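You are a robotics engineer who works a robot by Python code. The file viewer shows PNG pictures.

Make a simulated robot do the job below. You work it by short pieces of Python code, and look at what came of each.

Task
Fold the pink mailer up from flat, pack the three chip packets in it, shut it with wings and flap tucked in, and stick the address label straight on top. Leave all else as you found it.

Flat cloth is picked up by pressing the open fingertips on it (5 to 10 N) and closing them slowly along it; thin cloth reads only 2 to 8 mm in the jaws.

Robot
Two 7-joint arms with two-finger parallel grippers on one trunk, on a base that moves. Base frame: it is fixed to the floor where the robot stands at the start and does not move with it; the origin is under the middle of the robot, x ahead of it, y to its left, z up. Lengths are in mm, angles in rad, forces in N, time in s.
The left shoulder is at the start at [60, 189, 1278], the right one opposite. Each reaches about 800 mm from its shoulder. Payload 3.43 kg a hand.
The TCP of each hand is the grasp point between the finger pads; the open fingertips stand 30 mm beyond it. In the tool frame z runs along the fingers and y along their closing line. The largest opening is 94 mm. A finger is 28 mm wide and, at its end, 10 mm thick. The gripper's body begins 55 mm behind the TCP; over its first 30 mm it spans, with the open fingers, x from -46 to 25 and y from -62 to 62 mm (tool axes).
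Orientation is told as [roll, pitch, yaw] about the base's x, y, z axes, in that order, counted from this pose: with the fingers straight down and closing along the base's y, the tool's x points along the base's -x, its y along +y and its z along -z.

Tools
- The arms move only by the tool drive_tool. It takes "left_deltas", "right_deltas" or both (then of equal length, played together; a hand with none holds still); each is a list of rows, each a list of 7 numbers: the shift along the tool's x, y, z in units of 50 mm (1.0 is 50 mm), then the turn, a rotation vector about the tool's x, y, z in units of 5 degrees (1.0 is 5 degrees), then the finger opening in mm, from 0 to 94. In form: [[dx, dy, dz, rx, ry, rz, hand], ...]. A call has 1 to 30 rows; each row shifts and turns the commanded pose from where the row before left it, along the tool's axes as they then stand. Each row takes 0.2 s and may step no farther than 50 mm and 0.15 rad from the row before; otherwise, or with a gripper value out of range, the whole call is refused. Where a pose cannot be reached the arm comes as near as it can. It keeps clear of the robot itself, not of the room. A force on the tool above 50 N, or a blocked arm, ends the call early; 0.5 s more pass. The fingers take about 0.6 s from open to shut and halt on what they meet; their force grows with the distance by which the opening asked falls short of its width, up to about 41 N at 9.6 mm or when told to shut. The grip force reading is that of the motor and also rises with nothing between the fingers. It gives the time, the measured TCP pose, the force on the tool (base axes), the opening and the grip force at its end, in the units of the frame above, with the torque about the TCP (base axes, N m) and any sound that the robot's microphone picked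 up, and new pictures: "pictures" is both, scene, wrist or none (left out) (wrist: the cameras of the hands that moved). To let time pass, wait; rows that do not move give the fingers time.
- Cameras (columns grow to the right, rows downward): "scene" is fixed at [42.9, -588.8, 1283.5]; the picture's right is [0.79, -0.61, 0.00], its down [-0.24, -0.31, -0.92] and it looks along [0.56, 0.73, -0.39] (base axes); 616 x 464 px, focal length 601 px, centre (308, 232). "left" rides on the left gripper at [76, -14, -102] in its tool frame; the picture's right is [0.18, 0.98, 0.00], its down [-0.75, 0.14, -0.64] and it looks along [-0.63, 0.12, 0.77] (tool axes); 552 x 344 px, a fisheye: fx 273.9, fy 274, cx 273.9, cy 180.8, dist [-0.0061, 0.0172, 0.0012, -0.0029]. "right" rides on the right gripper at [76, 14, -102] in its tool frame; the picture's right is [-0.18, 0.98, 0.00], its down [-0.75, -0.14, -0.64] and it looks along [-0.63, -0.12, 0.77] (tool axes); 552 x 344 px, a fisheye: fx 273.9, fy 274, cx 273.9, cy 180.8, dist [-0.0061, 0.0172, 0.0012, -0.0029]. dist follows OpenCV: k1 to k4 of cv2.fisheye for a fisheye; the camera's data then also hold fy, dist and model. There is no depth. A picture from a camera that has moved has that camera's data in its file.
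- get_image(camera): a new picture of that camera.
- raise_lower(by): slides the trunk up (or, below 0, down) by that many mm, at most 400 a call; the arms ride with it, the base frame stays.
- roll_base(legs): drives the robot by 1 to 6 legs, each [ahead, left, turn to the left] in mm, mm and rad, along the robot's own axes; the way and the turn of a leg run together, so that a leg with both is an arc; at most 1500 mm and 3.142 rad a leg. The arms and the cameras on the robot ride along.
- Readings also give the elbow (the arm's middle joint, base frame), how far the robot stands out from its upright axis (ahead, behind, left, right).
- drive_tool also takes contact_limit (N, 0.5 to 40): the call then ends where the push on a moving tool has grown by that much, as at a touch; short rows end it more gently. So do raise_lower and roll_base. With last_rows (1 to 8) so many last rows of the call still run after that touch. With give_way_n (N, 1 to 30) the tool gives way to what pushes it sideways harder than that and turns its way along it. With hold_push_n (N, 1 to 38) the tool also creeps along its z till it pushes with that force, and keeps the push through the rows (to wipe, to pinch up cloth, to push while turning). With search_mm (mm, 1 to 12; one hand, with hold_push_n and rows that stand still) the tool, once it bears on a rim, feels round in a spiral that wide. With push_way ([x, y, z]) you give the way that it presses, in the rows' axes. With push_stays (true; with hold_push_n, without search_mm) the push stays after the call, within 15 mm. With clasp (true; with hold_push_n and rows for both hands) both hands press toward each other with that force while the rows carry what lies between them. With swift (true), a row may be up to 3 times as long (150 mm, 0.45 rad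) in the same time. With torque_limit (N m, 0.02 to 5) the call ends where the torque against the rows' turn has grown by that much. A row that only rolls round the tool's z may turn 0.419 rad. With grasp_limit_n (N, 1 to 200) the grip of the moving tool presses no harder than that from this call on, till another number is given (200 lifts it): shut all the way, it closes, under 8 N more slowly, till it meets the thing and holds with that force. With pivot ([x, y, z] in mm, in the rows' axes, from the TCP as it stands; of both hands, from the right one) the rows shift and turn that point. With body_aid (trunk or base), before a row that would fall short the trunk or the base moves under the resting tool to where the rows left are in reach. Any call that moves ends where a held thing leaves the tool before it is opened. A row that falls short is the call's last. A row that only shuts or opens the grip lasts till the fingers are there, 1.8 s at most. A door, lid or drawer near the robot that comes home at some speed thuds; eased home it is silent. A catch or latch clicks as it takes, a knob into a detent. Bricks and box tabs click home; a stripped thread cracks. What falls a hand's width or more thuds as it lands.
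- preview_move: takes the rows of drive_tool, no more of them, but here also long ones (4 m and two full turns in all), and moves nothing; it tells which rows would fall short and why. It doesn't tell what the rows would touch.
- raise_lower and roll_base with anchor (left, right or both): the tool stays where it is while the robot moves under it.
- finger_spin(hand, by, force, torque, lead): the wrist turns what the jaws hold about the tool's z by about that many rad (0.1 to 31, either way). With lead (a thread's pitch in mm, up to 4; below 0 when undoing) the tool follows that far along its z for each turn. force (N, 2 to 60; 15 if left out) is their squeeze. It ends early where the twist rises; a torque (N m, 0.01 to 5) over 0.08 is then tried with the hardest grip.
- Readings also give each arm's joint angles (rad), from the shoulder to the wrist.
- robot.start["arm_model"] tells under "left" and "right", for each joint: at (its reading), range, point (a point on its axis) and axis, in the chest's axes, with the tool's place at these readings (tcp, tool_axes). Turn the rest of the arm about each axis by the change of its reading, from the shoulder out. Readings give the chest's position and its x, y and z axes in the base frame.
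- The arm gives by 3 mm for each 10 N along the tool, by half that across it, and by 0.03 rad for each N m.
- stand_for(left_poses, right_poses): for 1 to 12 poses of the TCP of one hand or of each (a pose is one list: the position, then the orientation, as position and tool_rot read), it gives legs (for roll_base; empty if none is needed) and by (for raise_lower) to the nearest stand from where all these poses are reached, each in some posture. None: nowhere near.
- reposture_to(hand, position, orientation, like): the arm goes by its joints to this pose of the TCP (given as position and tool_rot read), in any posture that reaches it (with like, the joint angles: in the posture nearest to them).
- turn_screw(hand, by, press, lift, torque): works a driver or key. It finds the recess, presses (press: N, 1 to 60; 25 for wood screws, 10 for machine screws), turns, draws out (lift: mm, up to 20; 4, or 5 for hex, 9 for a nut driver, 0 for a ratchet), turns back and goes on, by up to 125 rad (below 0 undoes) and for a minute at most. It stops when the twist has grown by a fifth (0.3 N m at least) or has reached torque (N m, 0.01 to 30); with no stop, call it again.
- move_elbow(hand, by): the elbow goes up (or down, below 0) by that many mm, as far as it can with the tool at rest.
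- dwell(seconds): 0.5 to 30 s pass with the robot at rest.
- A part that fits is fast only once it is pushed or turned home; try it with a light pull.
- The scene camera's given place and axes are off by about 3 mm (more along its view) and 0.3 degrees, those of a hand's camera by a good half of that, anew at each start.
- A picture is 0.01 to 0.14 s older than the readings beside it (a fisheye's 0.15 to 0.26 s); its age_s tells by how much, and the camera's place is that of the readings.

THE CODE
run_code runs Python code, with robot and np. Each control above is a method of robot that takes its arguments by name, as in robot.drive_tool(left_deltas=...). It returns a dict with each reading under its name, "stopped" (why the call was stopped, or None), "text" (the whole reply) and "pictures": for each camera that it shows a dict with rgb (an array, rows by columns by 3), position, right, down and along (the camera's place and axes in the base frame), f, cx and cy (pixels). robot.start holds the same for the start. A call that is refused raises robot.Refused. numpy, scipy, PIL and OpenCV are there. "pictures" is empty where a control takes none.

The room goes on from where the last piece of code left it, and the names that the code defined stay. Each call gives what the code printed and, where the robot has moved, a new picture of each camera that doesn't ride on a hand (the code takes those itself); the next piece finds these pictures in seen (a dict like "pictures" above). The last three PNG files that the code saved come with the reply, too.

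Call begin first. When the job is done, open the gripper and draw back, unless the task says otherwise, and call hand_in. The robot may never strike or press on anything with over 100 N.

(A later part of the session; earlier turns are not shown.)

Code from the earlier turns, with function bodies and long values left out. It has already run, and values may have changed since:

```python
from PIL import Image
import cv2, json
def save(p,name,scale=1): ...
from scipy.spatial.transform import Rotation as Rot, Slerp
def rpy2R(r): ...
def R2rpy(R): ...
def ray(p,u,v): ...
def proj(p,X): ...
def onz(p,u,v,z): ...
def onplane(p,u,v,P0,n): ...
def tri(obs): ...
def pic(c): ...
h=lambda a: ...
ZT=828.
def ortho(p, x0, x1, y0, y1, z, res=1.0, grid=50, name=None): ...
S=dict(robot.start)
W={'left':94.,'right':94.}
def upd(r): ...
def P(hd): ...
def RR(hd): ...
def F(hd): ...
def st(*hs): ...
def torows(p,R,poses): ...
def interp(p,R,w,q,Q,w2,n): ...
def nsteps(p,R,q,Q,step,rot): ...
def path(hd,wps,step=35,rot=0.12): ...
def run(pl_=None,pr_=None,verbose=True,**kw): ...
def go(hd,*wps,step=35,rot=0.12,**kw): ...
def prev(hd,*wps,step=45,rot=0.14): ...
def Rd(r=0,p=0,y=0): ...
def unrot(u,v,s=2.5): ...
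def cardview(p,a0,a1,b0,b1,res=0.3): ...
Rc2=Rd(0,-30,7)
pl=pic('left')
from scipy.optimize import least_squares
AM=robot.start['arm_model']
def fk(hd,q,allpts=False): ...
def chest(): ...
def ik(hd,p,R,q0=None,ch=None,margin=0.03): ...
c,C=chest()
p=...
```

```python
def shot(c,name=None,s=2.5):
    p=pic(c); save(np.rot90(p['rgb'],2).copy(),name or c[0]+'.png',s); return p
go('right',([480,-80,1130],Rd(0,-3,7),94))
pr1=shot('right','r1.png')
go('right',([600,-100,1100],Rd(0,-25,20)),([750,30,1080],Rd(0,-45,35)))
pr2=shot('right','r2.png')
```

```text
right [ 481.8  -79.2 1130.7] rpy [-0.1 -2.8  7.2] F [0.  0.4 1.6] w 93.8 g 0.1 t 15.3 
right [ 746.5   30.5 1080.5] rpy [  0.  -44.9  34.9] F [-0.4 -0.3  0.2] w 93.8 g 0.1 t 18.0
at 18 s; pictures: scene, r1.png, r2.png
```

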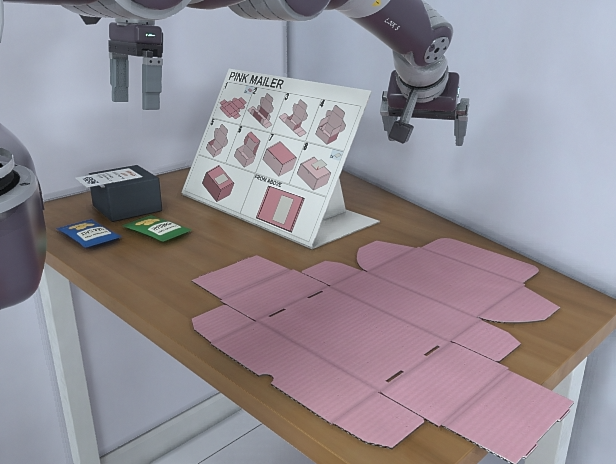

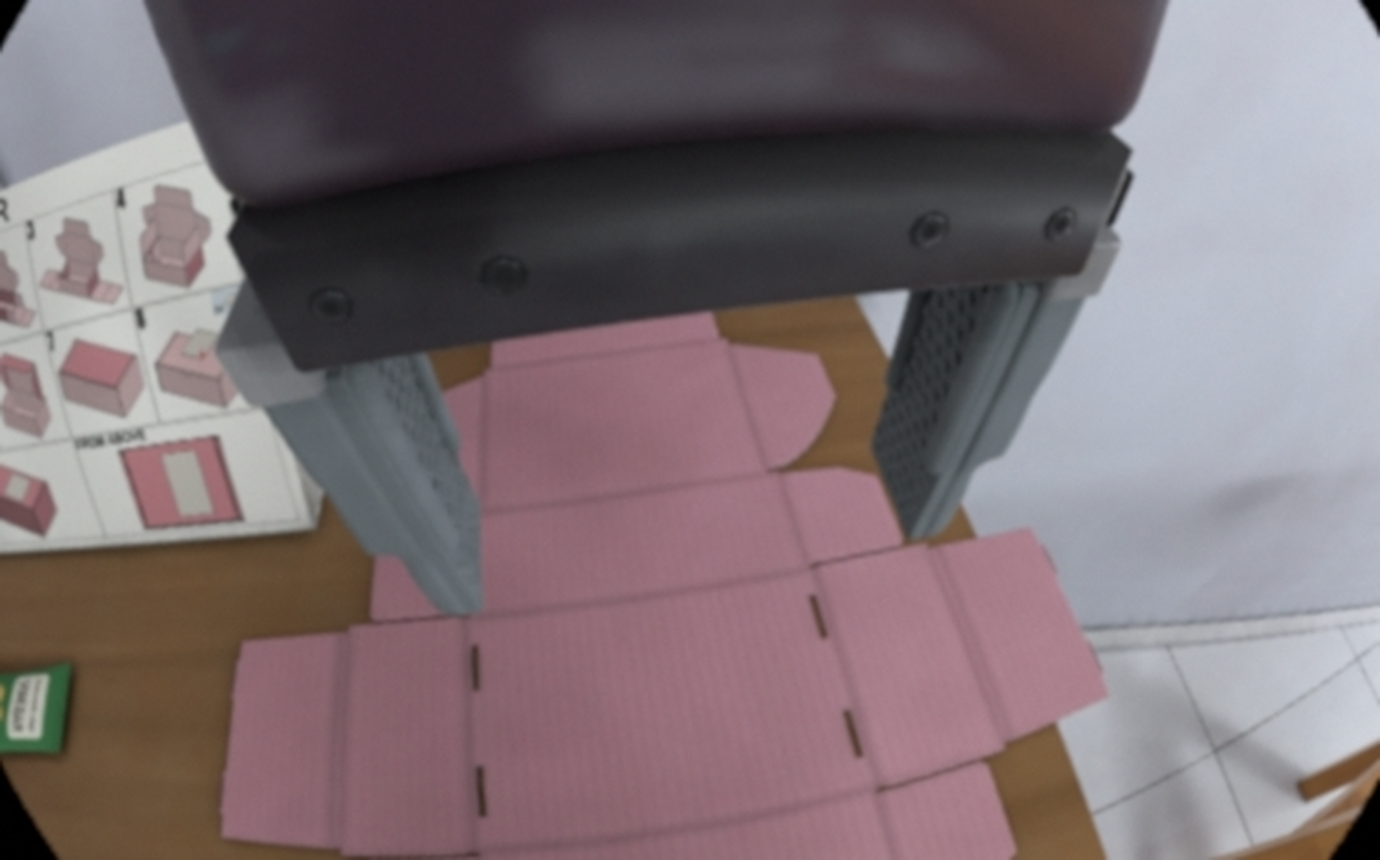

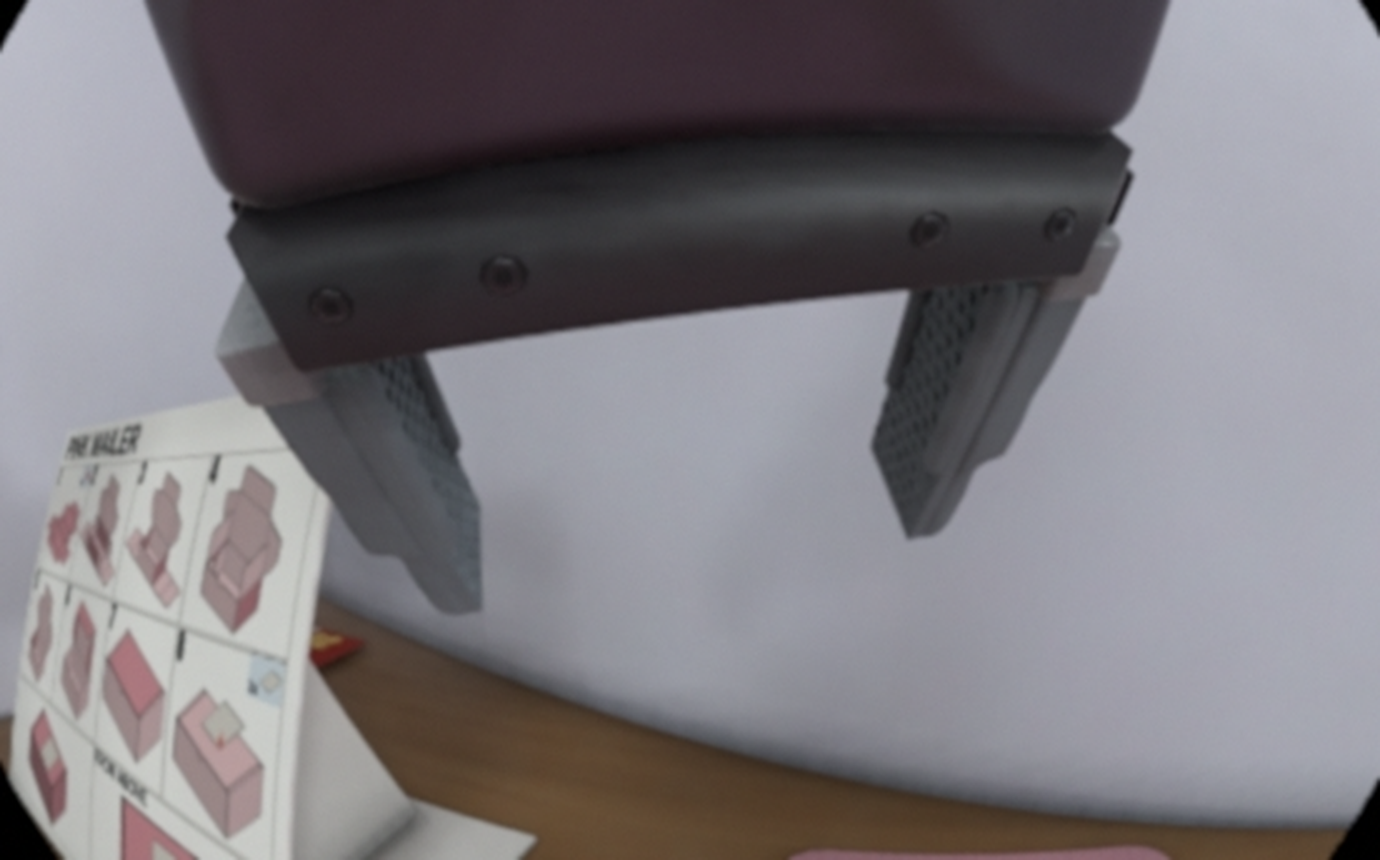

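```python
for u,v in [(362,644),(315,668),(315,628),(535,838),(412,800),(325,600),(600,718),(900,795),(1300,828)]:
    print((u,v),onz(pr2,*unrot(u,v),ZT+5))
ortho(pr1,330,950,-380,280,ZT+3,0.6,50,'o.png');
ps=pic('scene')
ortho(ps,330,950,-380,280,ZT+3,0.6,50,'o2.png');
```

```text
(362, 644) [998.2 599.5 833. ]
(315, 668) [932.1 595.9 833. ]
(315, 628) [999.5 703.8 833. ]
(535, 838) [849.  225.2 833. ]
(412, 800) [838.1 325.1 833. ]
(325, 600) [1067.9  787.5  833. ]
(600, 718) [981.9 269.3 833. ]
(900, 795) [949.2  39.3 833. ]
(1300, 828) [ 919.6 -186.1  833. ]
at 18 s; pictures: o.png, o2.png
```

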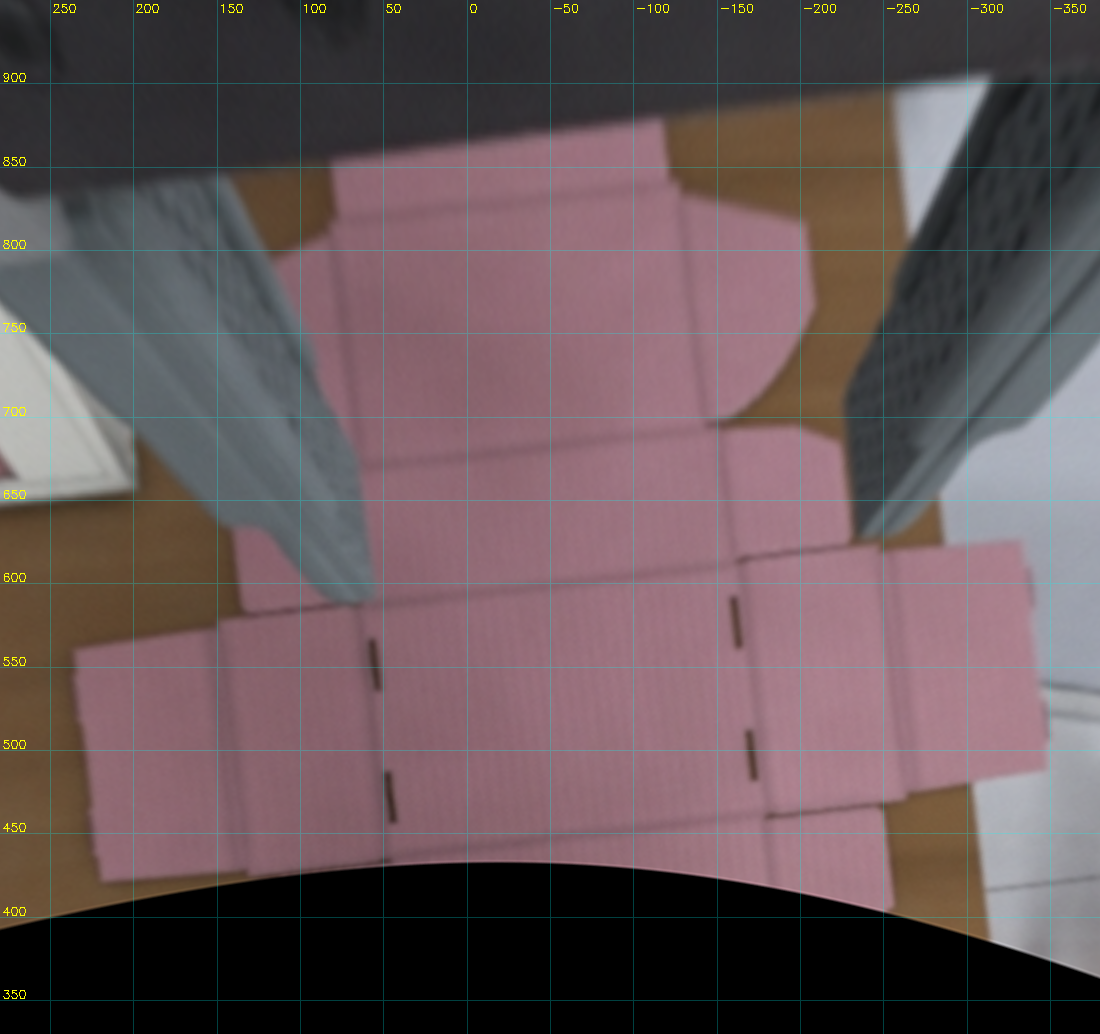

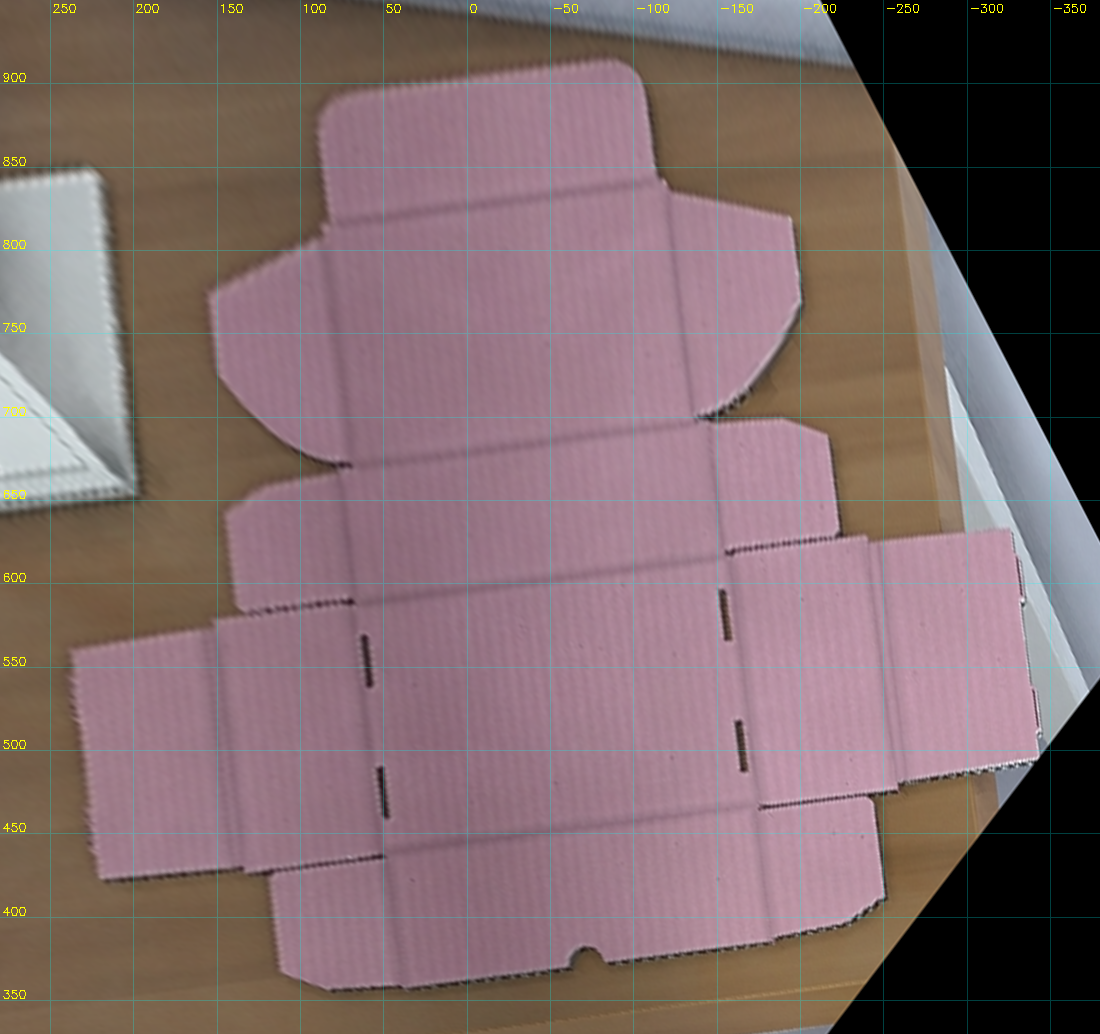

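```python
go('right',([600,-100,1100],Rd(0,-20,20)),([480,-200,1100],Rd(0,0,20)),([450,-230,1100],Rd(0,0,140)))
p=shot('right','r1.png',2)
pb1=p
go('right',([420,-230,1050],Rd(0,-25,140)))
pb2=shot('right','r2.png',2)
print(S['right_joint angles'])
```

```text
right [ 449.5 -232.5 1098.8] rpy [  0.    0.1 140. ] F [-0.6 -0.1 -0.5] w 93.8 g 0.1 t 24.1 
right [ 422.1 -229.7 1049.5] rpy [ -0.2 -25.  139.9] F [ 0.6 -0.3  1.3] w 93.8 g 0.1 t 26.2 
[0.225, 0.742, 0.312, 1.525, 0.239, 0.963, -2.847]
at 26 s; pictures: scene, r1.png, r2.png
```

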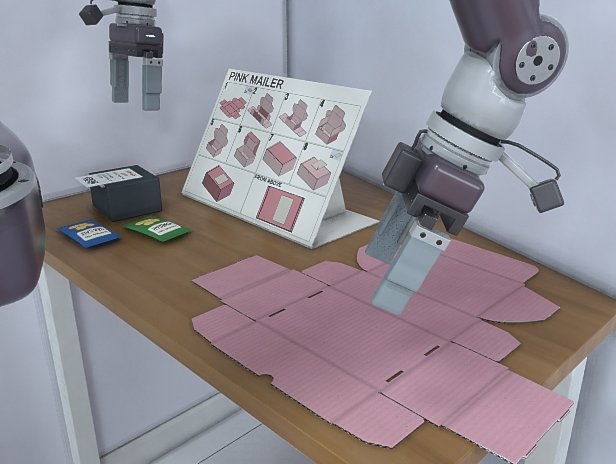

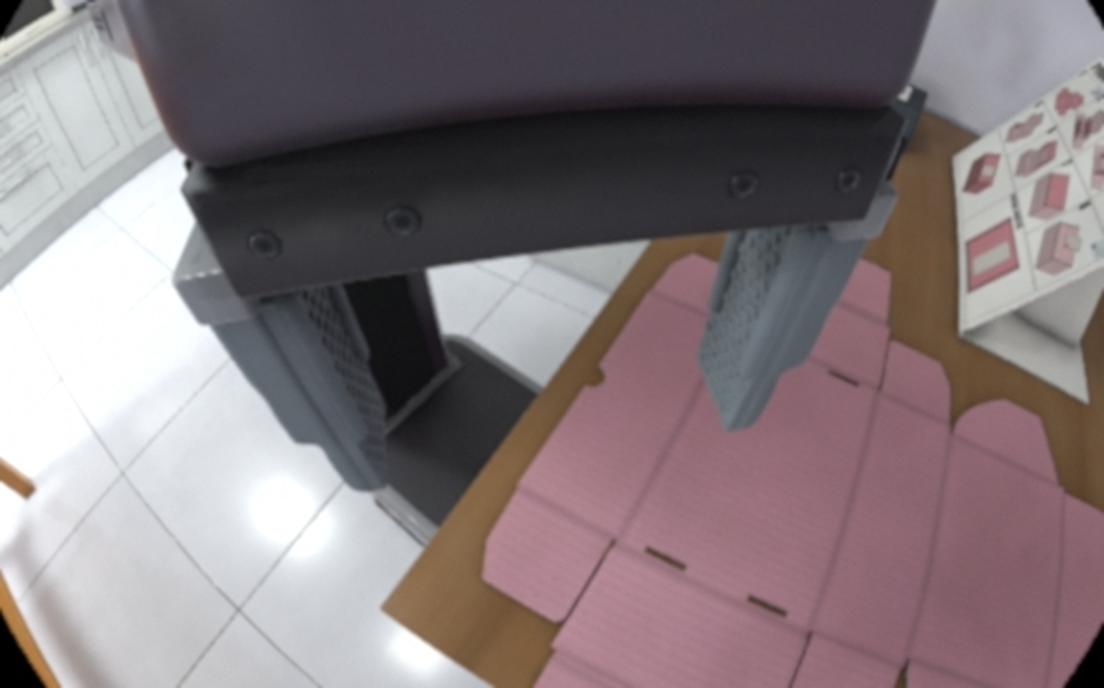

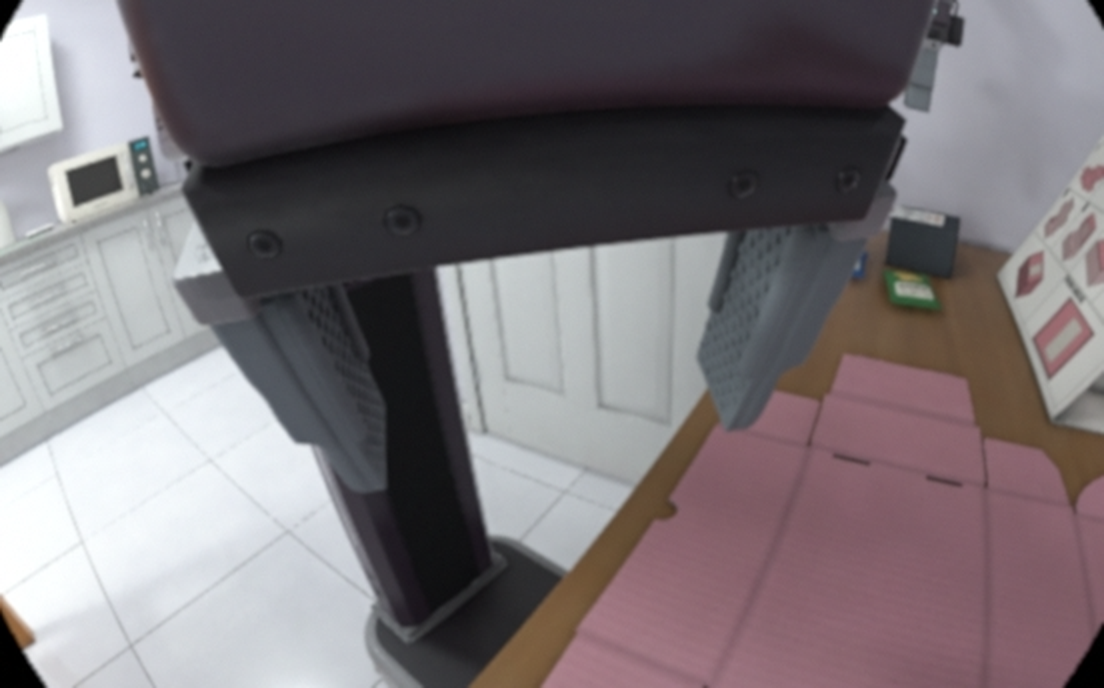

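```python
U=lambda u,v:unrot(u,v,2)
print(tri([(pb1,*U(460,362)),(pb2,*U(505,563))]))
print(tri([(pb1,*U(388,432)),(pb2,*U(412,640))]))
for z in (150,250):
    print(z,onz(pb2,*U(505,563),z),onz(pb2,*U(412,640),z),onz(pb1,*U(460,362),z))
print('corner',onz(pb1,*U(383,607),832),onz(pb1,*U(650,242),832),onz(pb1,*U(492,686),832))
go('right',([450,-230,1100],Rd(0,0,120)),([450,-230,1100],Rd(0,0,7),0))
```

```text
(array([-14.3,  63.9, 369.8]), [8.7, 8.7])
(array([-151.2,  -93.3,  149.3]), [3.9, 3.9])
150 [-155.2  179.5  150. ] [-152.9  -96.8  150. ] [-161.4  154.2  150. ]
250 [-87.1 128.2 250. ] [ -85.  -119.3  250. ] [-98.5 111.7 250. ]
corner [ 371.4 -317.1  832. ] [307.7  94.4 832. ] [ 460.7 -306.1  832. ]
right [ 451.1 -228.5 1099.6] rpy [-0.1 -0.1  7.4] F [ 1.7 -0.9 -0.1] w 0.1 g 31.4 t 31.2
at 31 s; pictures: scene
```

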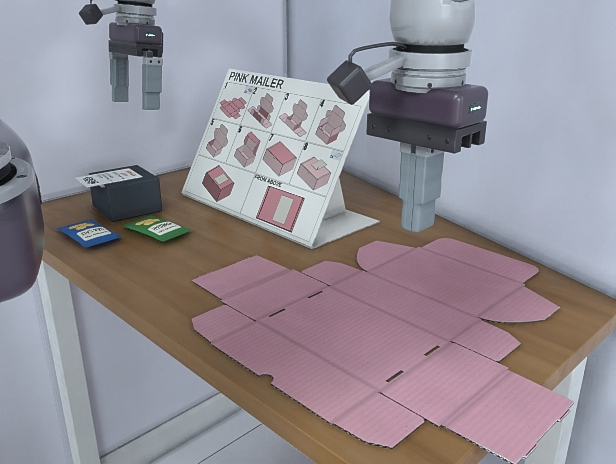

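```python
def touch(hd,d,lim=3,step=2.5,**kw):
    return go(hd,(P(hd)+np.array(d,float),None,None),step=step,contact_limit=lim,**kw)
go('right',([430,-280,885],Rd(0,0,7),0))
r=touch('right',[0,0,-35]); print(r['text'])
r=upd(robot.dwell(seconds=0.5)); st('right')
go('right',([430,-280,890],Rd(0,0,7),0),([500,-120,885],Rd(0,0,7),0))
r=touch('right',[0,0,-35])
r=upd(robot.dwell(seconds=0.5)); st('right')
go('right',([500,-120,900],Rd(0,0,7),0))
```

```text
right [ 428.1 -280.9  883.9] rpy [-0.1 -0.1  6.8] F [ 0.1  0.4 -0.4] w 0.1 g 32.5 t 33.2 
right [ 430.2 -281.2  869.8] rpy [-0.1 -0.1  6.8] F [0.1 0.8 0.7] w 0.1 g 31.9 t 35.3 STOP:stopped in row 8 (right hand): the force on the tool changed by as much as was asked; the commanded pose now lies on the row's line, as far along as the tool got
t: 35.3
left_position: [450.1, 429.2, 1115.2]
left_tool_rot: [-0.001, 0.124, 0.121]
left_force: [-0.2, -1.2, -0.6]
left_moment: [0.05, 0.02, 0.02]
left_width: 94.2
left_grip_force: 0.0
left_joint angles: [0.536, 0.867, -0.112, 1.553, -0.059, 0.944, -0.377]
left_elbow: [282.6, 318.6, 1478.3]
right_position: [430.2, -281.2, 869.8]
right_tool_rot: [-0.002, -0.001, 0.119]
right_force: [0.1, 0.8, 0.7]
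right_moment: [-0.03, 0.0, 0.01]
right_width: 0.1
right_grip_force: 31.9
right_joint angles: [0.248, 1.023, 0.52, 1.417, -0.017, 0.176, -0.349]
right_elbow: [346.1, -258.9, 1336.0]
right joints allow a turn about the tool's z of: [3.316, -2.618]
trunk travel left (down, up): [-856.0, 134.0]
robot x, y, heading: [-0.8, 2.3, -0.001]
stands out: [528.0, 230.0, 495.0, 332.0]
chest position: [2.7, 0.2, 1282.7]
chest axes: [[1.0, 0.0, -0.0022], [0.0, 1.0, -0.0004], [0.0022, 0.0004, 1.0]]
stopped in row 8 (right hand): the force on the tool changed by as much as was asked; the commanded pose now lies on the row's line, as far along as the tool got
right [ 430.2 -281.2  869.8] rpy [-0.1 -0.1  6.8] F [ 0.9 -0.3 -0.5] w 0.1 g 32.0 t 35.8 
right [ 498.7 -119.2  887.2] rpy [-0.1  0.1  6.8] F [-0.1  0.6  0.2] w 0.1 g 31.6 t 37.6 
right [ 499.4 -117.3  872.9] rpy [-0.1  0.1  6.8] F [0.3 0.3 0.3] w 0.1 g 31.6 t 39.4 STOP:stopped in row 7 (right hand): the force on the tool changed by as much as was asked; the commanded pose now lies on the row's line, as far along as the tool got
right [ 499.4 -117.3  872.9] rpy [-0.1  0.1  6.8] F [0.2 0.6 0. ] w 0.1 g 31.9 t 39.9 
right [ 499.9 -121.2  900.6] rpy [ 0.3 -0.2  7.2] F [ 0.8 -0.1 -0.5] w 0.1 g 31.8 t 40.6
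at 41 s; pictures: scene
```

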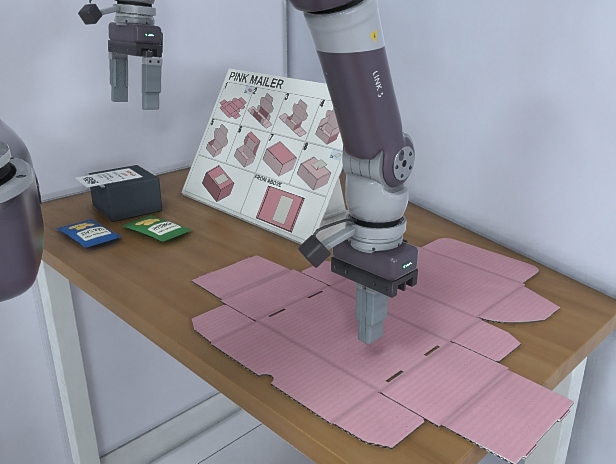

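```python
CMD={hd:(P(hd),RR(hd)) for hd in('left','right')}
def CP(hd): return CMD[hd][0].copy()
def CR(hd): return CMD[hd][1].copy()
def sync(*hs):
    for hd in hs or ('left','right'): CMD[hd]=(P(hd),RR(hd))
def path(hd,wps,step=35,rot=0.12):
    p,R,w=CP(hd),CR(hd),W[hd]; out=[]
    for wp in wps:
        wp=list(wp)+[None]*(3-len(wp))
        q=p if wp[0] is None else np.array(wp[0],float); Q=R if wp[1] is None else wp[1]; w2=w if wp[2] is None else wp[2]
        out+=interp(p,R,w,q,Q,w2,nsteps(p,R,q,Q,step,rot)); p,R,w=q,Q,w2
    return out
def run(pl_=None,pr_=None,verbose=True,**kw):
    d={k:list(v) for k,v in(('left',pl_),('right',pr_)) if v}
    n=max(len(v) for v in d.values())
    for k in d: d[k]+=[d[k][-1]]*(n-len(d[k]))
    for i in range(0,n,30):
        r=robot.drive_tool(**{k+'_deltas':torows(CP(k),CR(k),v[i:i+30]) for k,v in d.items()},**kw)
        upd(r); bad=bool(r['stopped']) or 'out of reach' in r['text']
        for k in d:
            q,Q,w=d[k][min(i+29,n-1)]; W[k]=w
            if bad or 'hold_push_n' in kw or 'give_way_n' in kw: sync(k)
            else:
                q=np.array(q,float)
                if np.linalg.norm(F(k))<1.8:
                    q=q+0.25*(P(k)-q); Q=Q@Rot.from_rotvec(0.25*Rot.from_matrix(Q.T@RR(k)).as_rotvec()).as_matrix()
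                CMD[k]=(q,Q)
        for ln in r['text'].split('\n'):
            if any(s in ln.lower() for s in('sound','heard','short','click','thud','microph','left the','slip')) and not ln.startswith('stopped'): print('  >>',ln)
        if bad: break
    S['bad']=bad
    if verbose: st(*d.keys())
    return r
def st(*hs):
    for hd in hs or ('left','right'):
        print(hd,P(hd),'rpy',np.round(np.degrees(S[hd+'_tool_rot']),1),'F',F(hd),'w',S[hd+'_width'],'g',S[hd+'_grip_force'],'t',S['t'], 'STOP:'+str(S['stopped'])[:90] if S['stopped'] else '')
def touch(hd,d,lim=3,step=2.5,**kw):
    return go(hd,(CP(hd)+np.array(d,float),None,None),step=step,contact_limit=lim,**kw)
go('right',([470,-50,1030],Rd(0,8,7),94))
pa=shot('right','r1.png')
go('right',([440,-190,1000],Rd(0,0,30),94))
pb=shot('right','r2.png')
```

```text
right [ 471.8  -49.1 1030.7] rpy [-0.4  8.2  6.9] F [-0.6  1.1  0. ] w 93.4 g 0.0 t 41.9 
right [ 441.7 -190.7  998.3] rpy [ 0.3  0.2 30.1] F [-0.1 -0.6  0.7] w 93.4 g 0.1 t 43.5
at 43 s; pictures: scene, r1.png, r2.png
```

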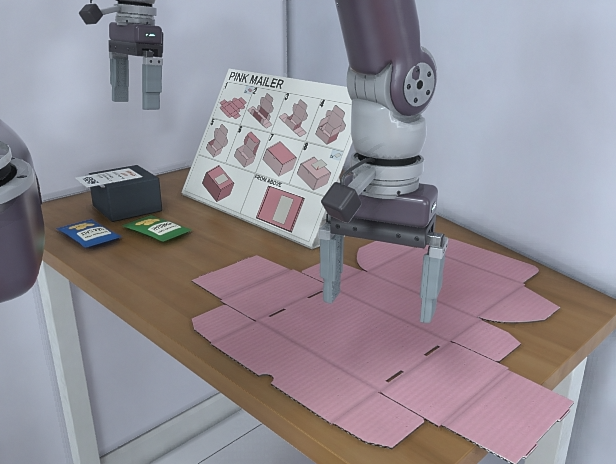

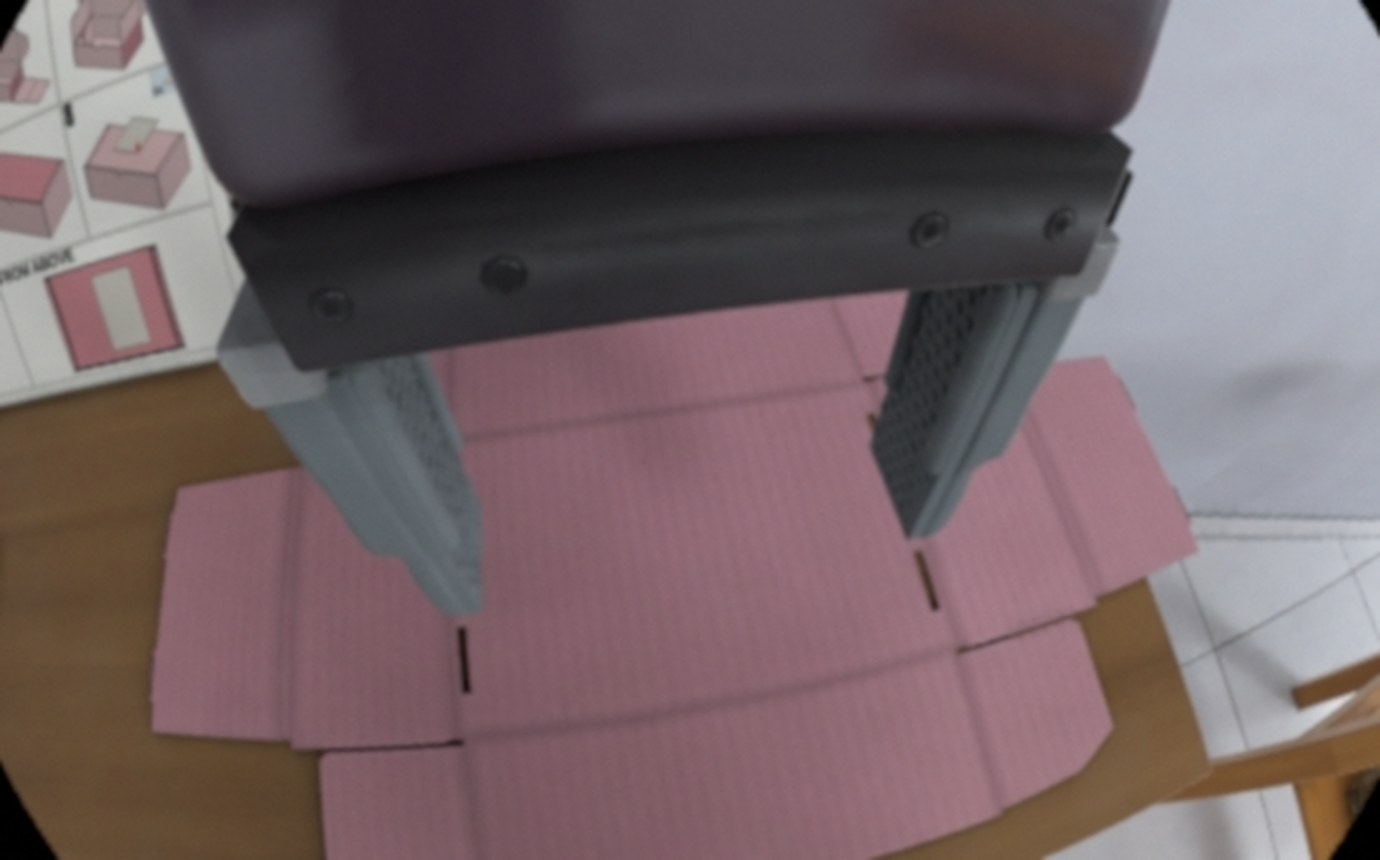

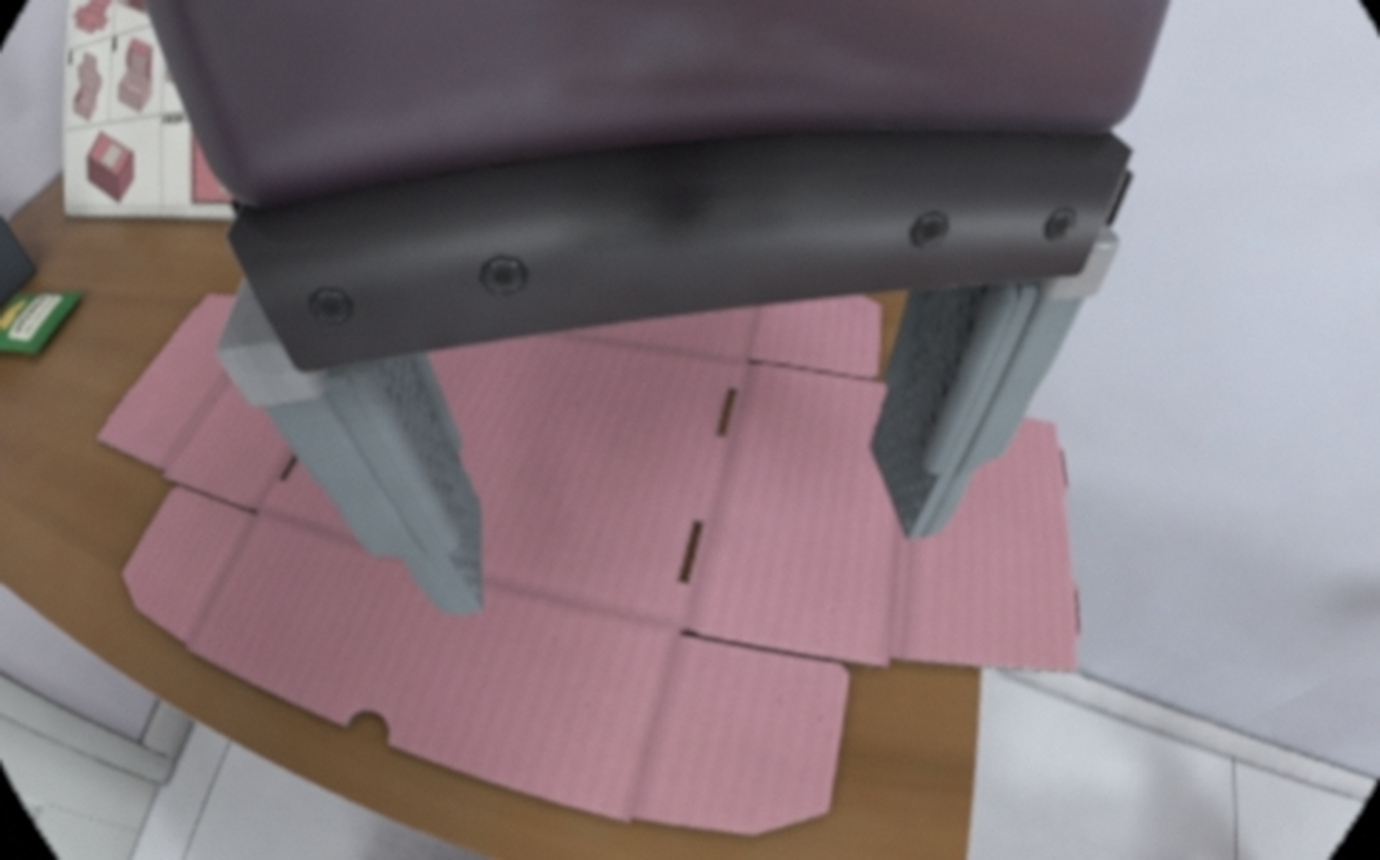

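```python
u_=unrot
print(tri([(pa,*u_(927,581)),(pb,*u_(691,552)),(pr1,*u_(853,733))]))
print(tri([(pa,*u_(461,743)),(pb,*u_(256,512))]))
print(tri([(pa,*u_(959,651)),(pb,*u_(683,633)),(pr1,*u_(878,790))]))
print(tri([(pa,*u_(153,731)),(pb,*u_(99,439)),(pr1,*u_(222,836))]))
print(tri([(pa,*u_(1197,550)),(pb,*u_(1076,670)),(pr1,*u_(1109,696))]))
print(tri([(pa,*u_(1112,727)),(pb,*u_(829,810))]))
print(tri([(pb,*u_(727,412)),(pr1,*u_(819,616))]))
ZT=838.5
def frame(o,yaw):
    return np.array([o[0],o[1],ZT]),Rot.from_euler('z',yaw,degrees=True).as_matrix()
def orthoF(p,Fr,x0,x1,y0,y1,z,res=0.6,grid=25,name=None):
    o,M=Fr; q=dict(p)
    q['position']=M.T@(p['position']-o)
    for k in('right','down','along'): q[k]=M.T@p[k]
    return ortho(q,x0,x1,y0,y1,z,res,grid,name)
a=onz(pa,*u_(461,743),ZT+3); b=onz(pa,*u_(959,651),ZT+3); print(a,b,np.degrees(np.arctan2(-(a-b)[0],(a-b)[1])))
BF=frame((a+b)/2,np.degrees(np.arctan2(-(a-b)[0],(a-b)[1])))
orthoF(pa,BF,-150,250,-320,320,3,0.5,25,'o.png');
orthoF(pr1,BF,-20,480,-320,320,3,0.5,25,'o1.png');
orthoF(ps,BF,-150,480,-320,320,3,0.6,25,'o2.png');
```

```text
(array([ 494.8, -168.7,  840.2]), [0.9, 0.9, 0.2])
(array([432.7,  49.4, 833.6]), [2.2, 2.2])
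(array([ 458.7, -178. ,  840.4]), [0.9, 1.1, 0.3])
(array([420.7, 221.7, 831.3]), [4.9, 2.3, 2.7])
(array([ 486.5, -341.4,  843.7]), [0.3, 1.5, 1.8])
(array([ 406.7, -252.3,  844. ]), [1.6, 1.6])
(array([ 571.9, -159.9,  842.5]), [0.4, 0.4])
[430.   47.6 841.5] [ 457.6 -177.3  841.5] 6.992953110783127
at 43 s; pictures: o.png, o1.png, o2.png
```

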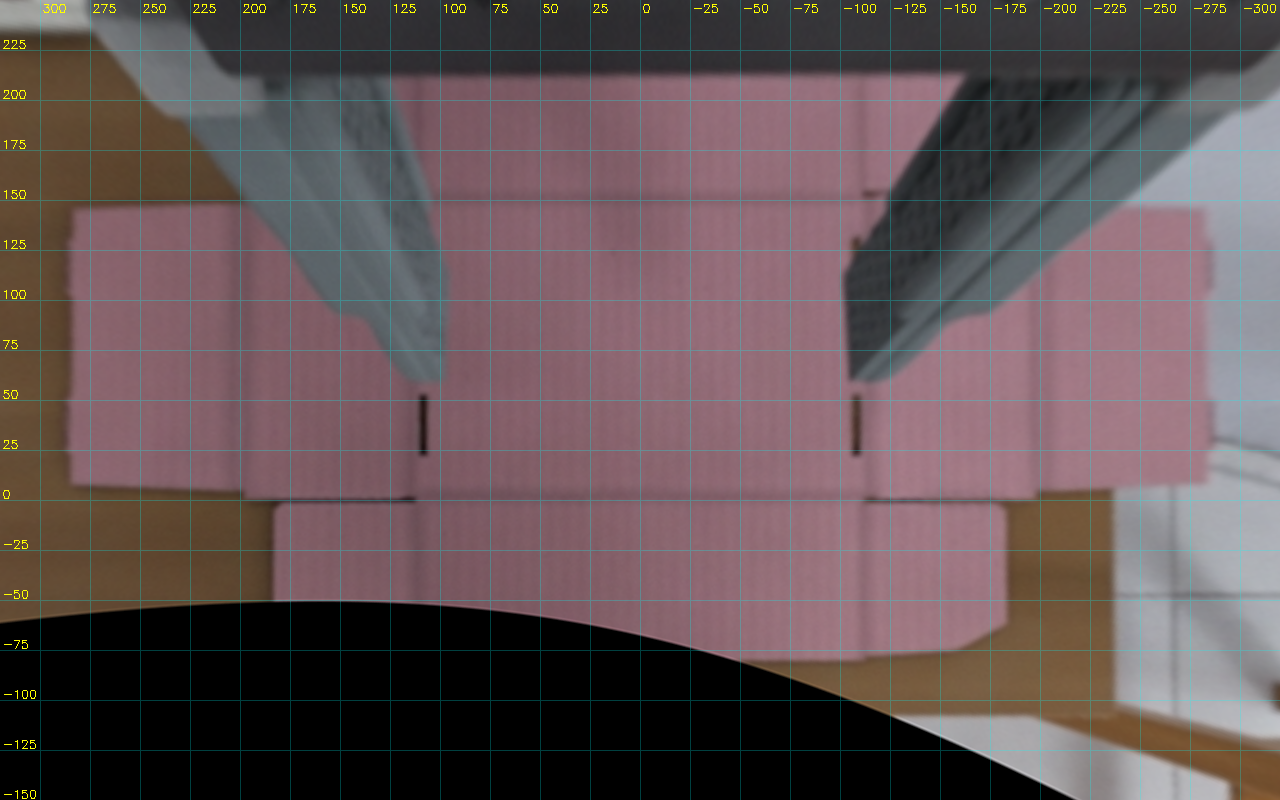

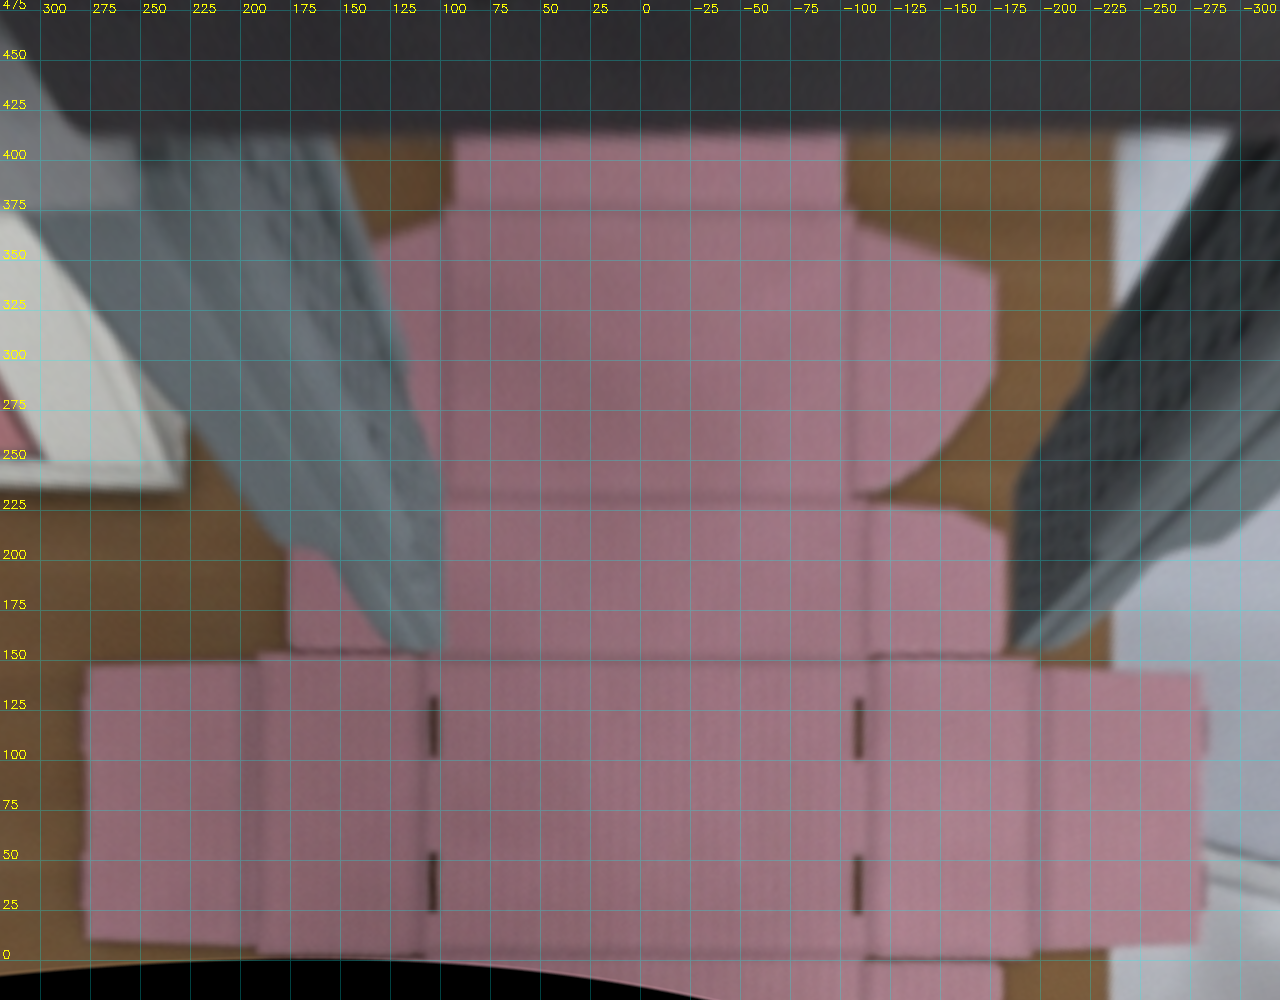

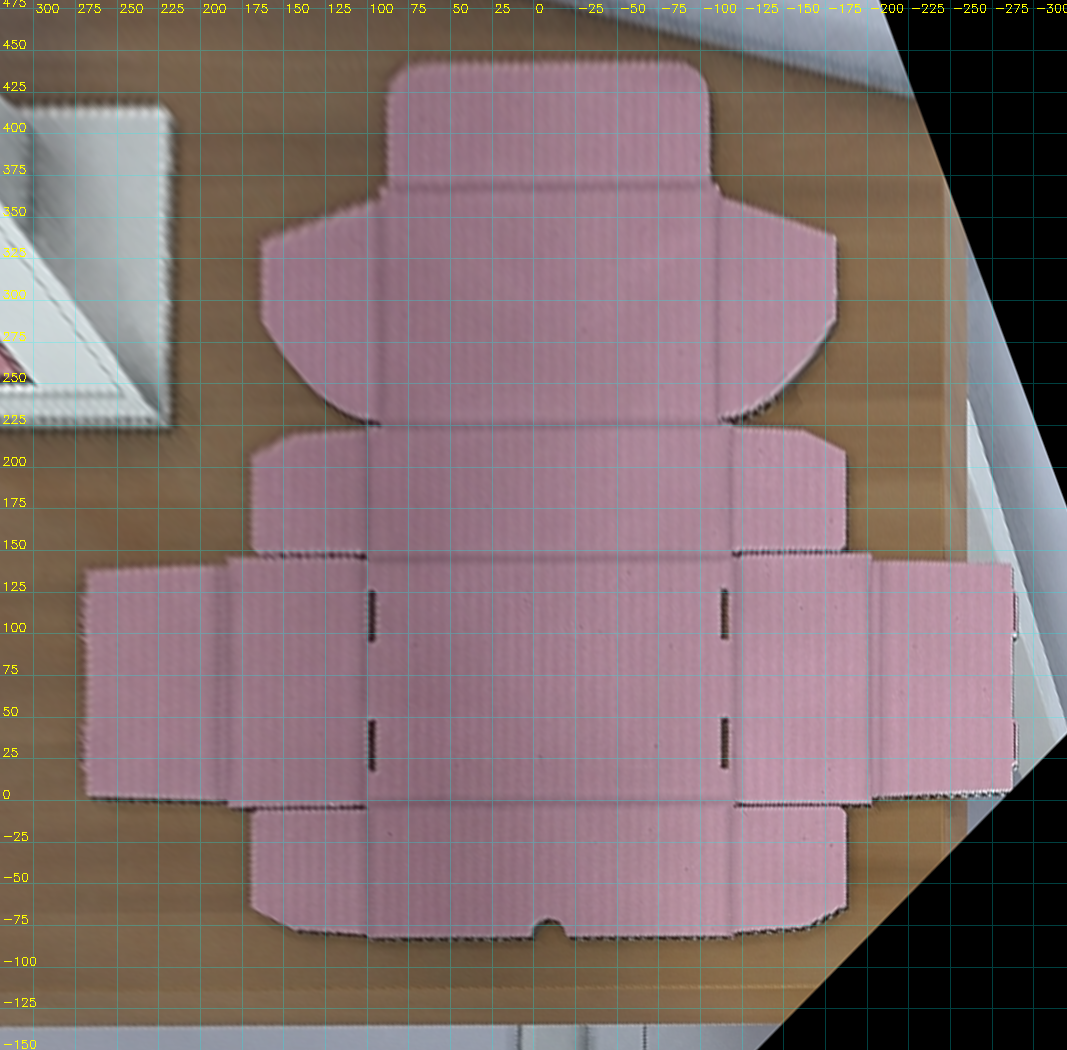

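```python
BOX={'o':np.array([445.5,-66.0]),'yaw':7.0}
ANG=dict(front=0,back=0,lid=0,flap=0,feL=0,feR=0,beL=0,beR=0,wL=0,wR=0,oL=0,oR=0,sL=0,sR=0,iL=0,iR=0)
PAN={'base':(None,None,None,[(0,-114),(0,114),(148,114),(148,-114)]),
 'front':('base',(0,0),(0,1),[(0,-111),(0,111),(-81,111),(-81,10),(-70,0),(-81,-10),(-81,-111)]),
 'back':('base',(148,0),(0,-1),[(148,-111),(148,111),(228,111),(228,-111)]),
 'lid':('back',(228,0),(0,-1),[(228,-102),(228,102),(373,102),(373,-102)]),
 'flap':('lid',(373,0),(0,-1),[(373,-98),(373,98),(428,97),(441,91),(446,78),(446,-78),(441,-91),(428,-97)])}
for s,c in((1,'L'),(-1,'R')):
    m_=lambda L:[(x,s*y) for x,y in L]
    ear=[(-3,111),(-3,178),(-5,180),(-63,180),(-77,157),(-80,111)]
    PAN['fe'+c]=('front',(0,s*111),(s,0),m_(ear))
    PAN['be'+c]=('back',(0,s*111),(s,0),m_([(148-x,y) for x,y in ear]))
    PAN['w'+c]=('lid',(0,s*102),(s,0),m_([(229,102),(232,114),(246,138),(266,158),(292,174),(340,174),(366,102)]))
    PAN['o'+c]=('base',(0,s*114),(s,0),m_([(-2,114),(-2,195),(150,195),(150,114)]))
    PAN['s'+c]=('o'+c,(0,s*195),(s,0),m_([(2,195),(2,203),(146,203),(146,195)]))
    PAN['i'+c]=('s'+c,(0,s*203),(s,0),m_([(2,203),(5,281),(22,281),(23,284),(49,284),(50,281),(98,281),(99,284),(125,284),(126,281),(143,281),(146,203)]))
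def BM(box=None): return Rot.from_euler('z',(box or BOX)['yaw'],degrees=True).as_matrix()
def B(x,y=None,z=None,box=None):
    v=np.array(x if y is None else [x,y,z],float); box=box or BOX
    return v@BM(box).T+np.array([box['o'][0],box['o'][1],ZT])
def iB(X): return (np.array(X,float)-np.array([BOX['o'][0],BOX['o'][1],ZT]))@BM()
def Rb(r=0,p=0,y=0): return Rd(r,p,y+BOX['yaw'])
def ptf(nm,ang=None):
    ang=ang or ANG; par,o,a,_=PAN[nm]
    if par is None: return np.eye(3),np.zeros(3)
    R,t=ptf(par,ang); c=np.array([o[0],o[1],1.5]); Ri=Rot.from_rotvec(np.array([a[0],a[1],0.])*np.radians(ang[nm])).as_matrix()
    return R@Ri,t+R@(c-Ri@c)
def ppt(nm,x,y,z=1.5,ang=None):
    R,t=ptf(nm,ang); return R@np.array([x,y,z],float)+t
def poly(nm,ang=None):
    R,t=ptf(nm,ang); return np.array([(x,y,1.5) for x,y in PAN[nm][3]])@R.T+t
SLOTS=[[(x0,s*106.5,3),(x1,s*106.5,3)] for s in(1,-1) for x0,x1 in((21,51),(99,129))]
def view(p,name,s=2,ov=True,crop=None,pts=None,rot=None):
    fe=p.get('model')=='fisheye'; rot=fe if rot is None else rot
    im=np.array(Image.fromarray(p['rgb']).resize((int(p['rgb'].shape[1]*s),int(p['rgb'].shape[0]*s)),Image.LANCZOS))
    def line(a,b,col):
        X=np.linspace(a,b,12)
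        if not fe and ((X-p['position'])@p['along']).min()<10: return
        uv=(proj(p,X)+0.5)*s-0.5
        cv2.polylines(im,[np.round(uv*16).astype(np.int32)],False,col,1,cv2.LINE_AA,4)
    if ov:
        for nm in PAN:
            Q=B(poly(nm))
            for i in range(len(Q)): line(Q[i-1],Q[i],(0,255,0))
        for a,b in SLOTS: line(B(a),B(b),(0,255,255))
    for X in ([] if pts is None else pts):
        uv=(proj(p,X)+0.5)*s-0.5; cv2.circle(im,tuple(int(x) for x in uv),3,(255,255,0),-1)
    if rot: im=np.rot90(im,2).copy()
    if crop: im=im[int(crop[1]*s):int(crop[3]*s),int(crop[0]*s):int(crop[2]*s)]
    Image.fromarray(im).save(name); p['_v']=(s,rot,crop); return p
def px(p,u,v):
    s,rot,crop=p['_v']
    if crop: u=u+int(crop[0]*s); v=v+int(crop[1]*s)
    u=(u+0.5)/s-0.5; v=(v+0.5)/s-0.5
    if rot: u=p['rgb'].shape[1]-1-u; v=p['rgb'].shape[0]-1-v
    return u,v
# scene camera refinement from the flat sheet
obs=[((554,626),(36,106.5)),((630,589),(114,106.5)),((789,753),(36,-106.5)),((864,701),(114,-106.5)),((384,562),(5,281)),((513,512),(143,281)),((1147,803),(143,-281)),((1078,538),(437,-94)),((1119,614),(292,-174)),((533,749),(-70,0))]
obs=[o for o in obs if o[1]!=(437,-94)]
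SC0={k:np.array(ps[k],float) for k in('position','right','down','along')}
def adj(x):
    Q=Rot.from_rotvec(x[3:]).as_matrix()
    return dict(position=SC0['position']+x[:3],right=Q@SC0['right'],down=Q@SC0['down'],along=Q@SC0['along'])
def f(x):
    q=dict(ps); q.update(adj(x))
    return np.r_[np.concatenate([(proj(q,B(a,b,3))-np.array([h(u),h(v)]))/0.7 for (u,v),(a,b) in obs]),x[:3]/4,x[3:]/0.006]
s_=least_squares(f,np.zeros(6)); print(s_.x[:3],np.degrees(s_.x[3:]),s_.fun[:-6]*0.7)
SCADJ=adj(s_.x)
def pic(c):
    p=robot.get_image(camera=c)['pictures'][c]
    if c=='scene': p.update(SCADJ)
    return p
ps=pic('scene'); view(ps,'s.png',2); view(pa,'r.png',2.5);
```

```text
[29.1 -3.2 -3.1] [1.1 1.6 1. ] [-0.  -0.6  1.1 -1.5 -0.7 -1.2  0.9 -2.2 -1.2  0.2  1.6 -2.   5.8 -2.1 -9.3  7.3  1.5  2.1]
at 43 s; pictures: s.png, r.png
```

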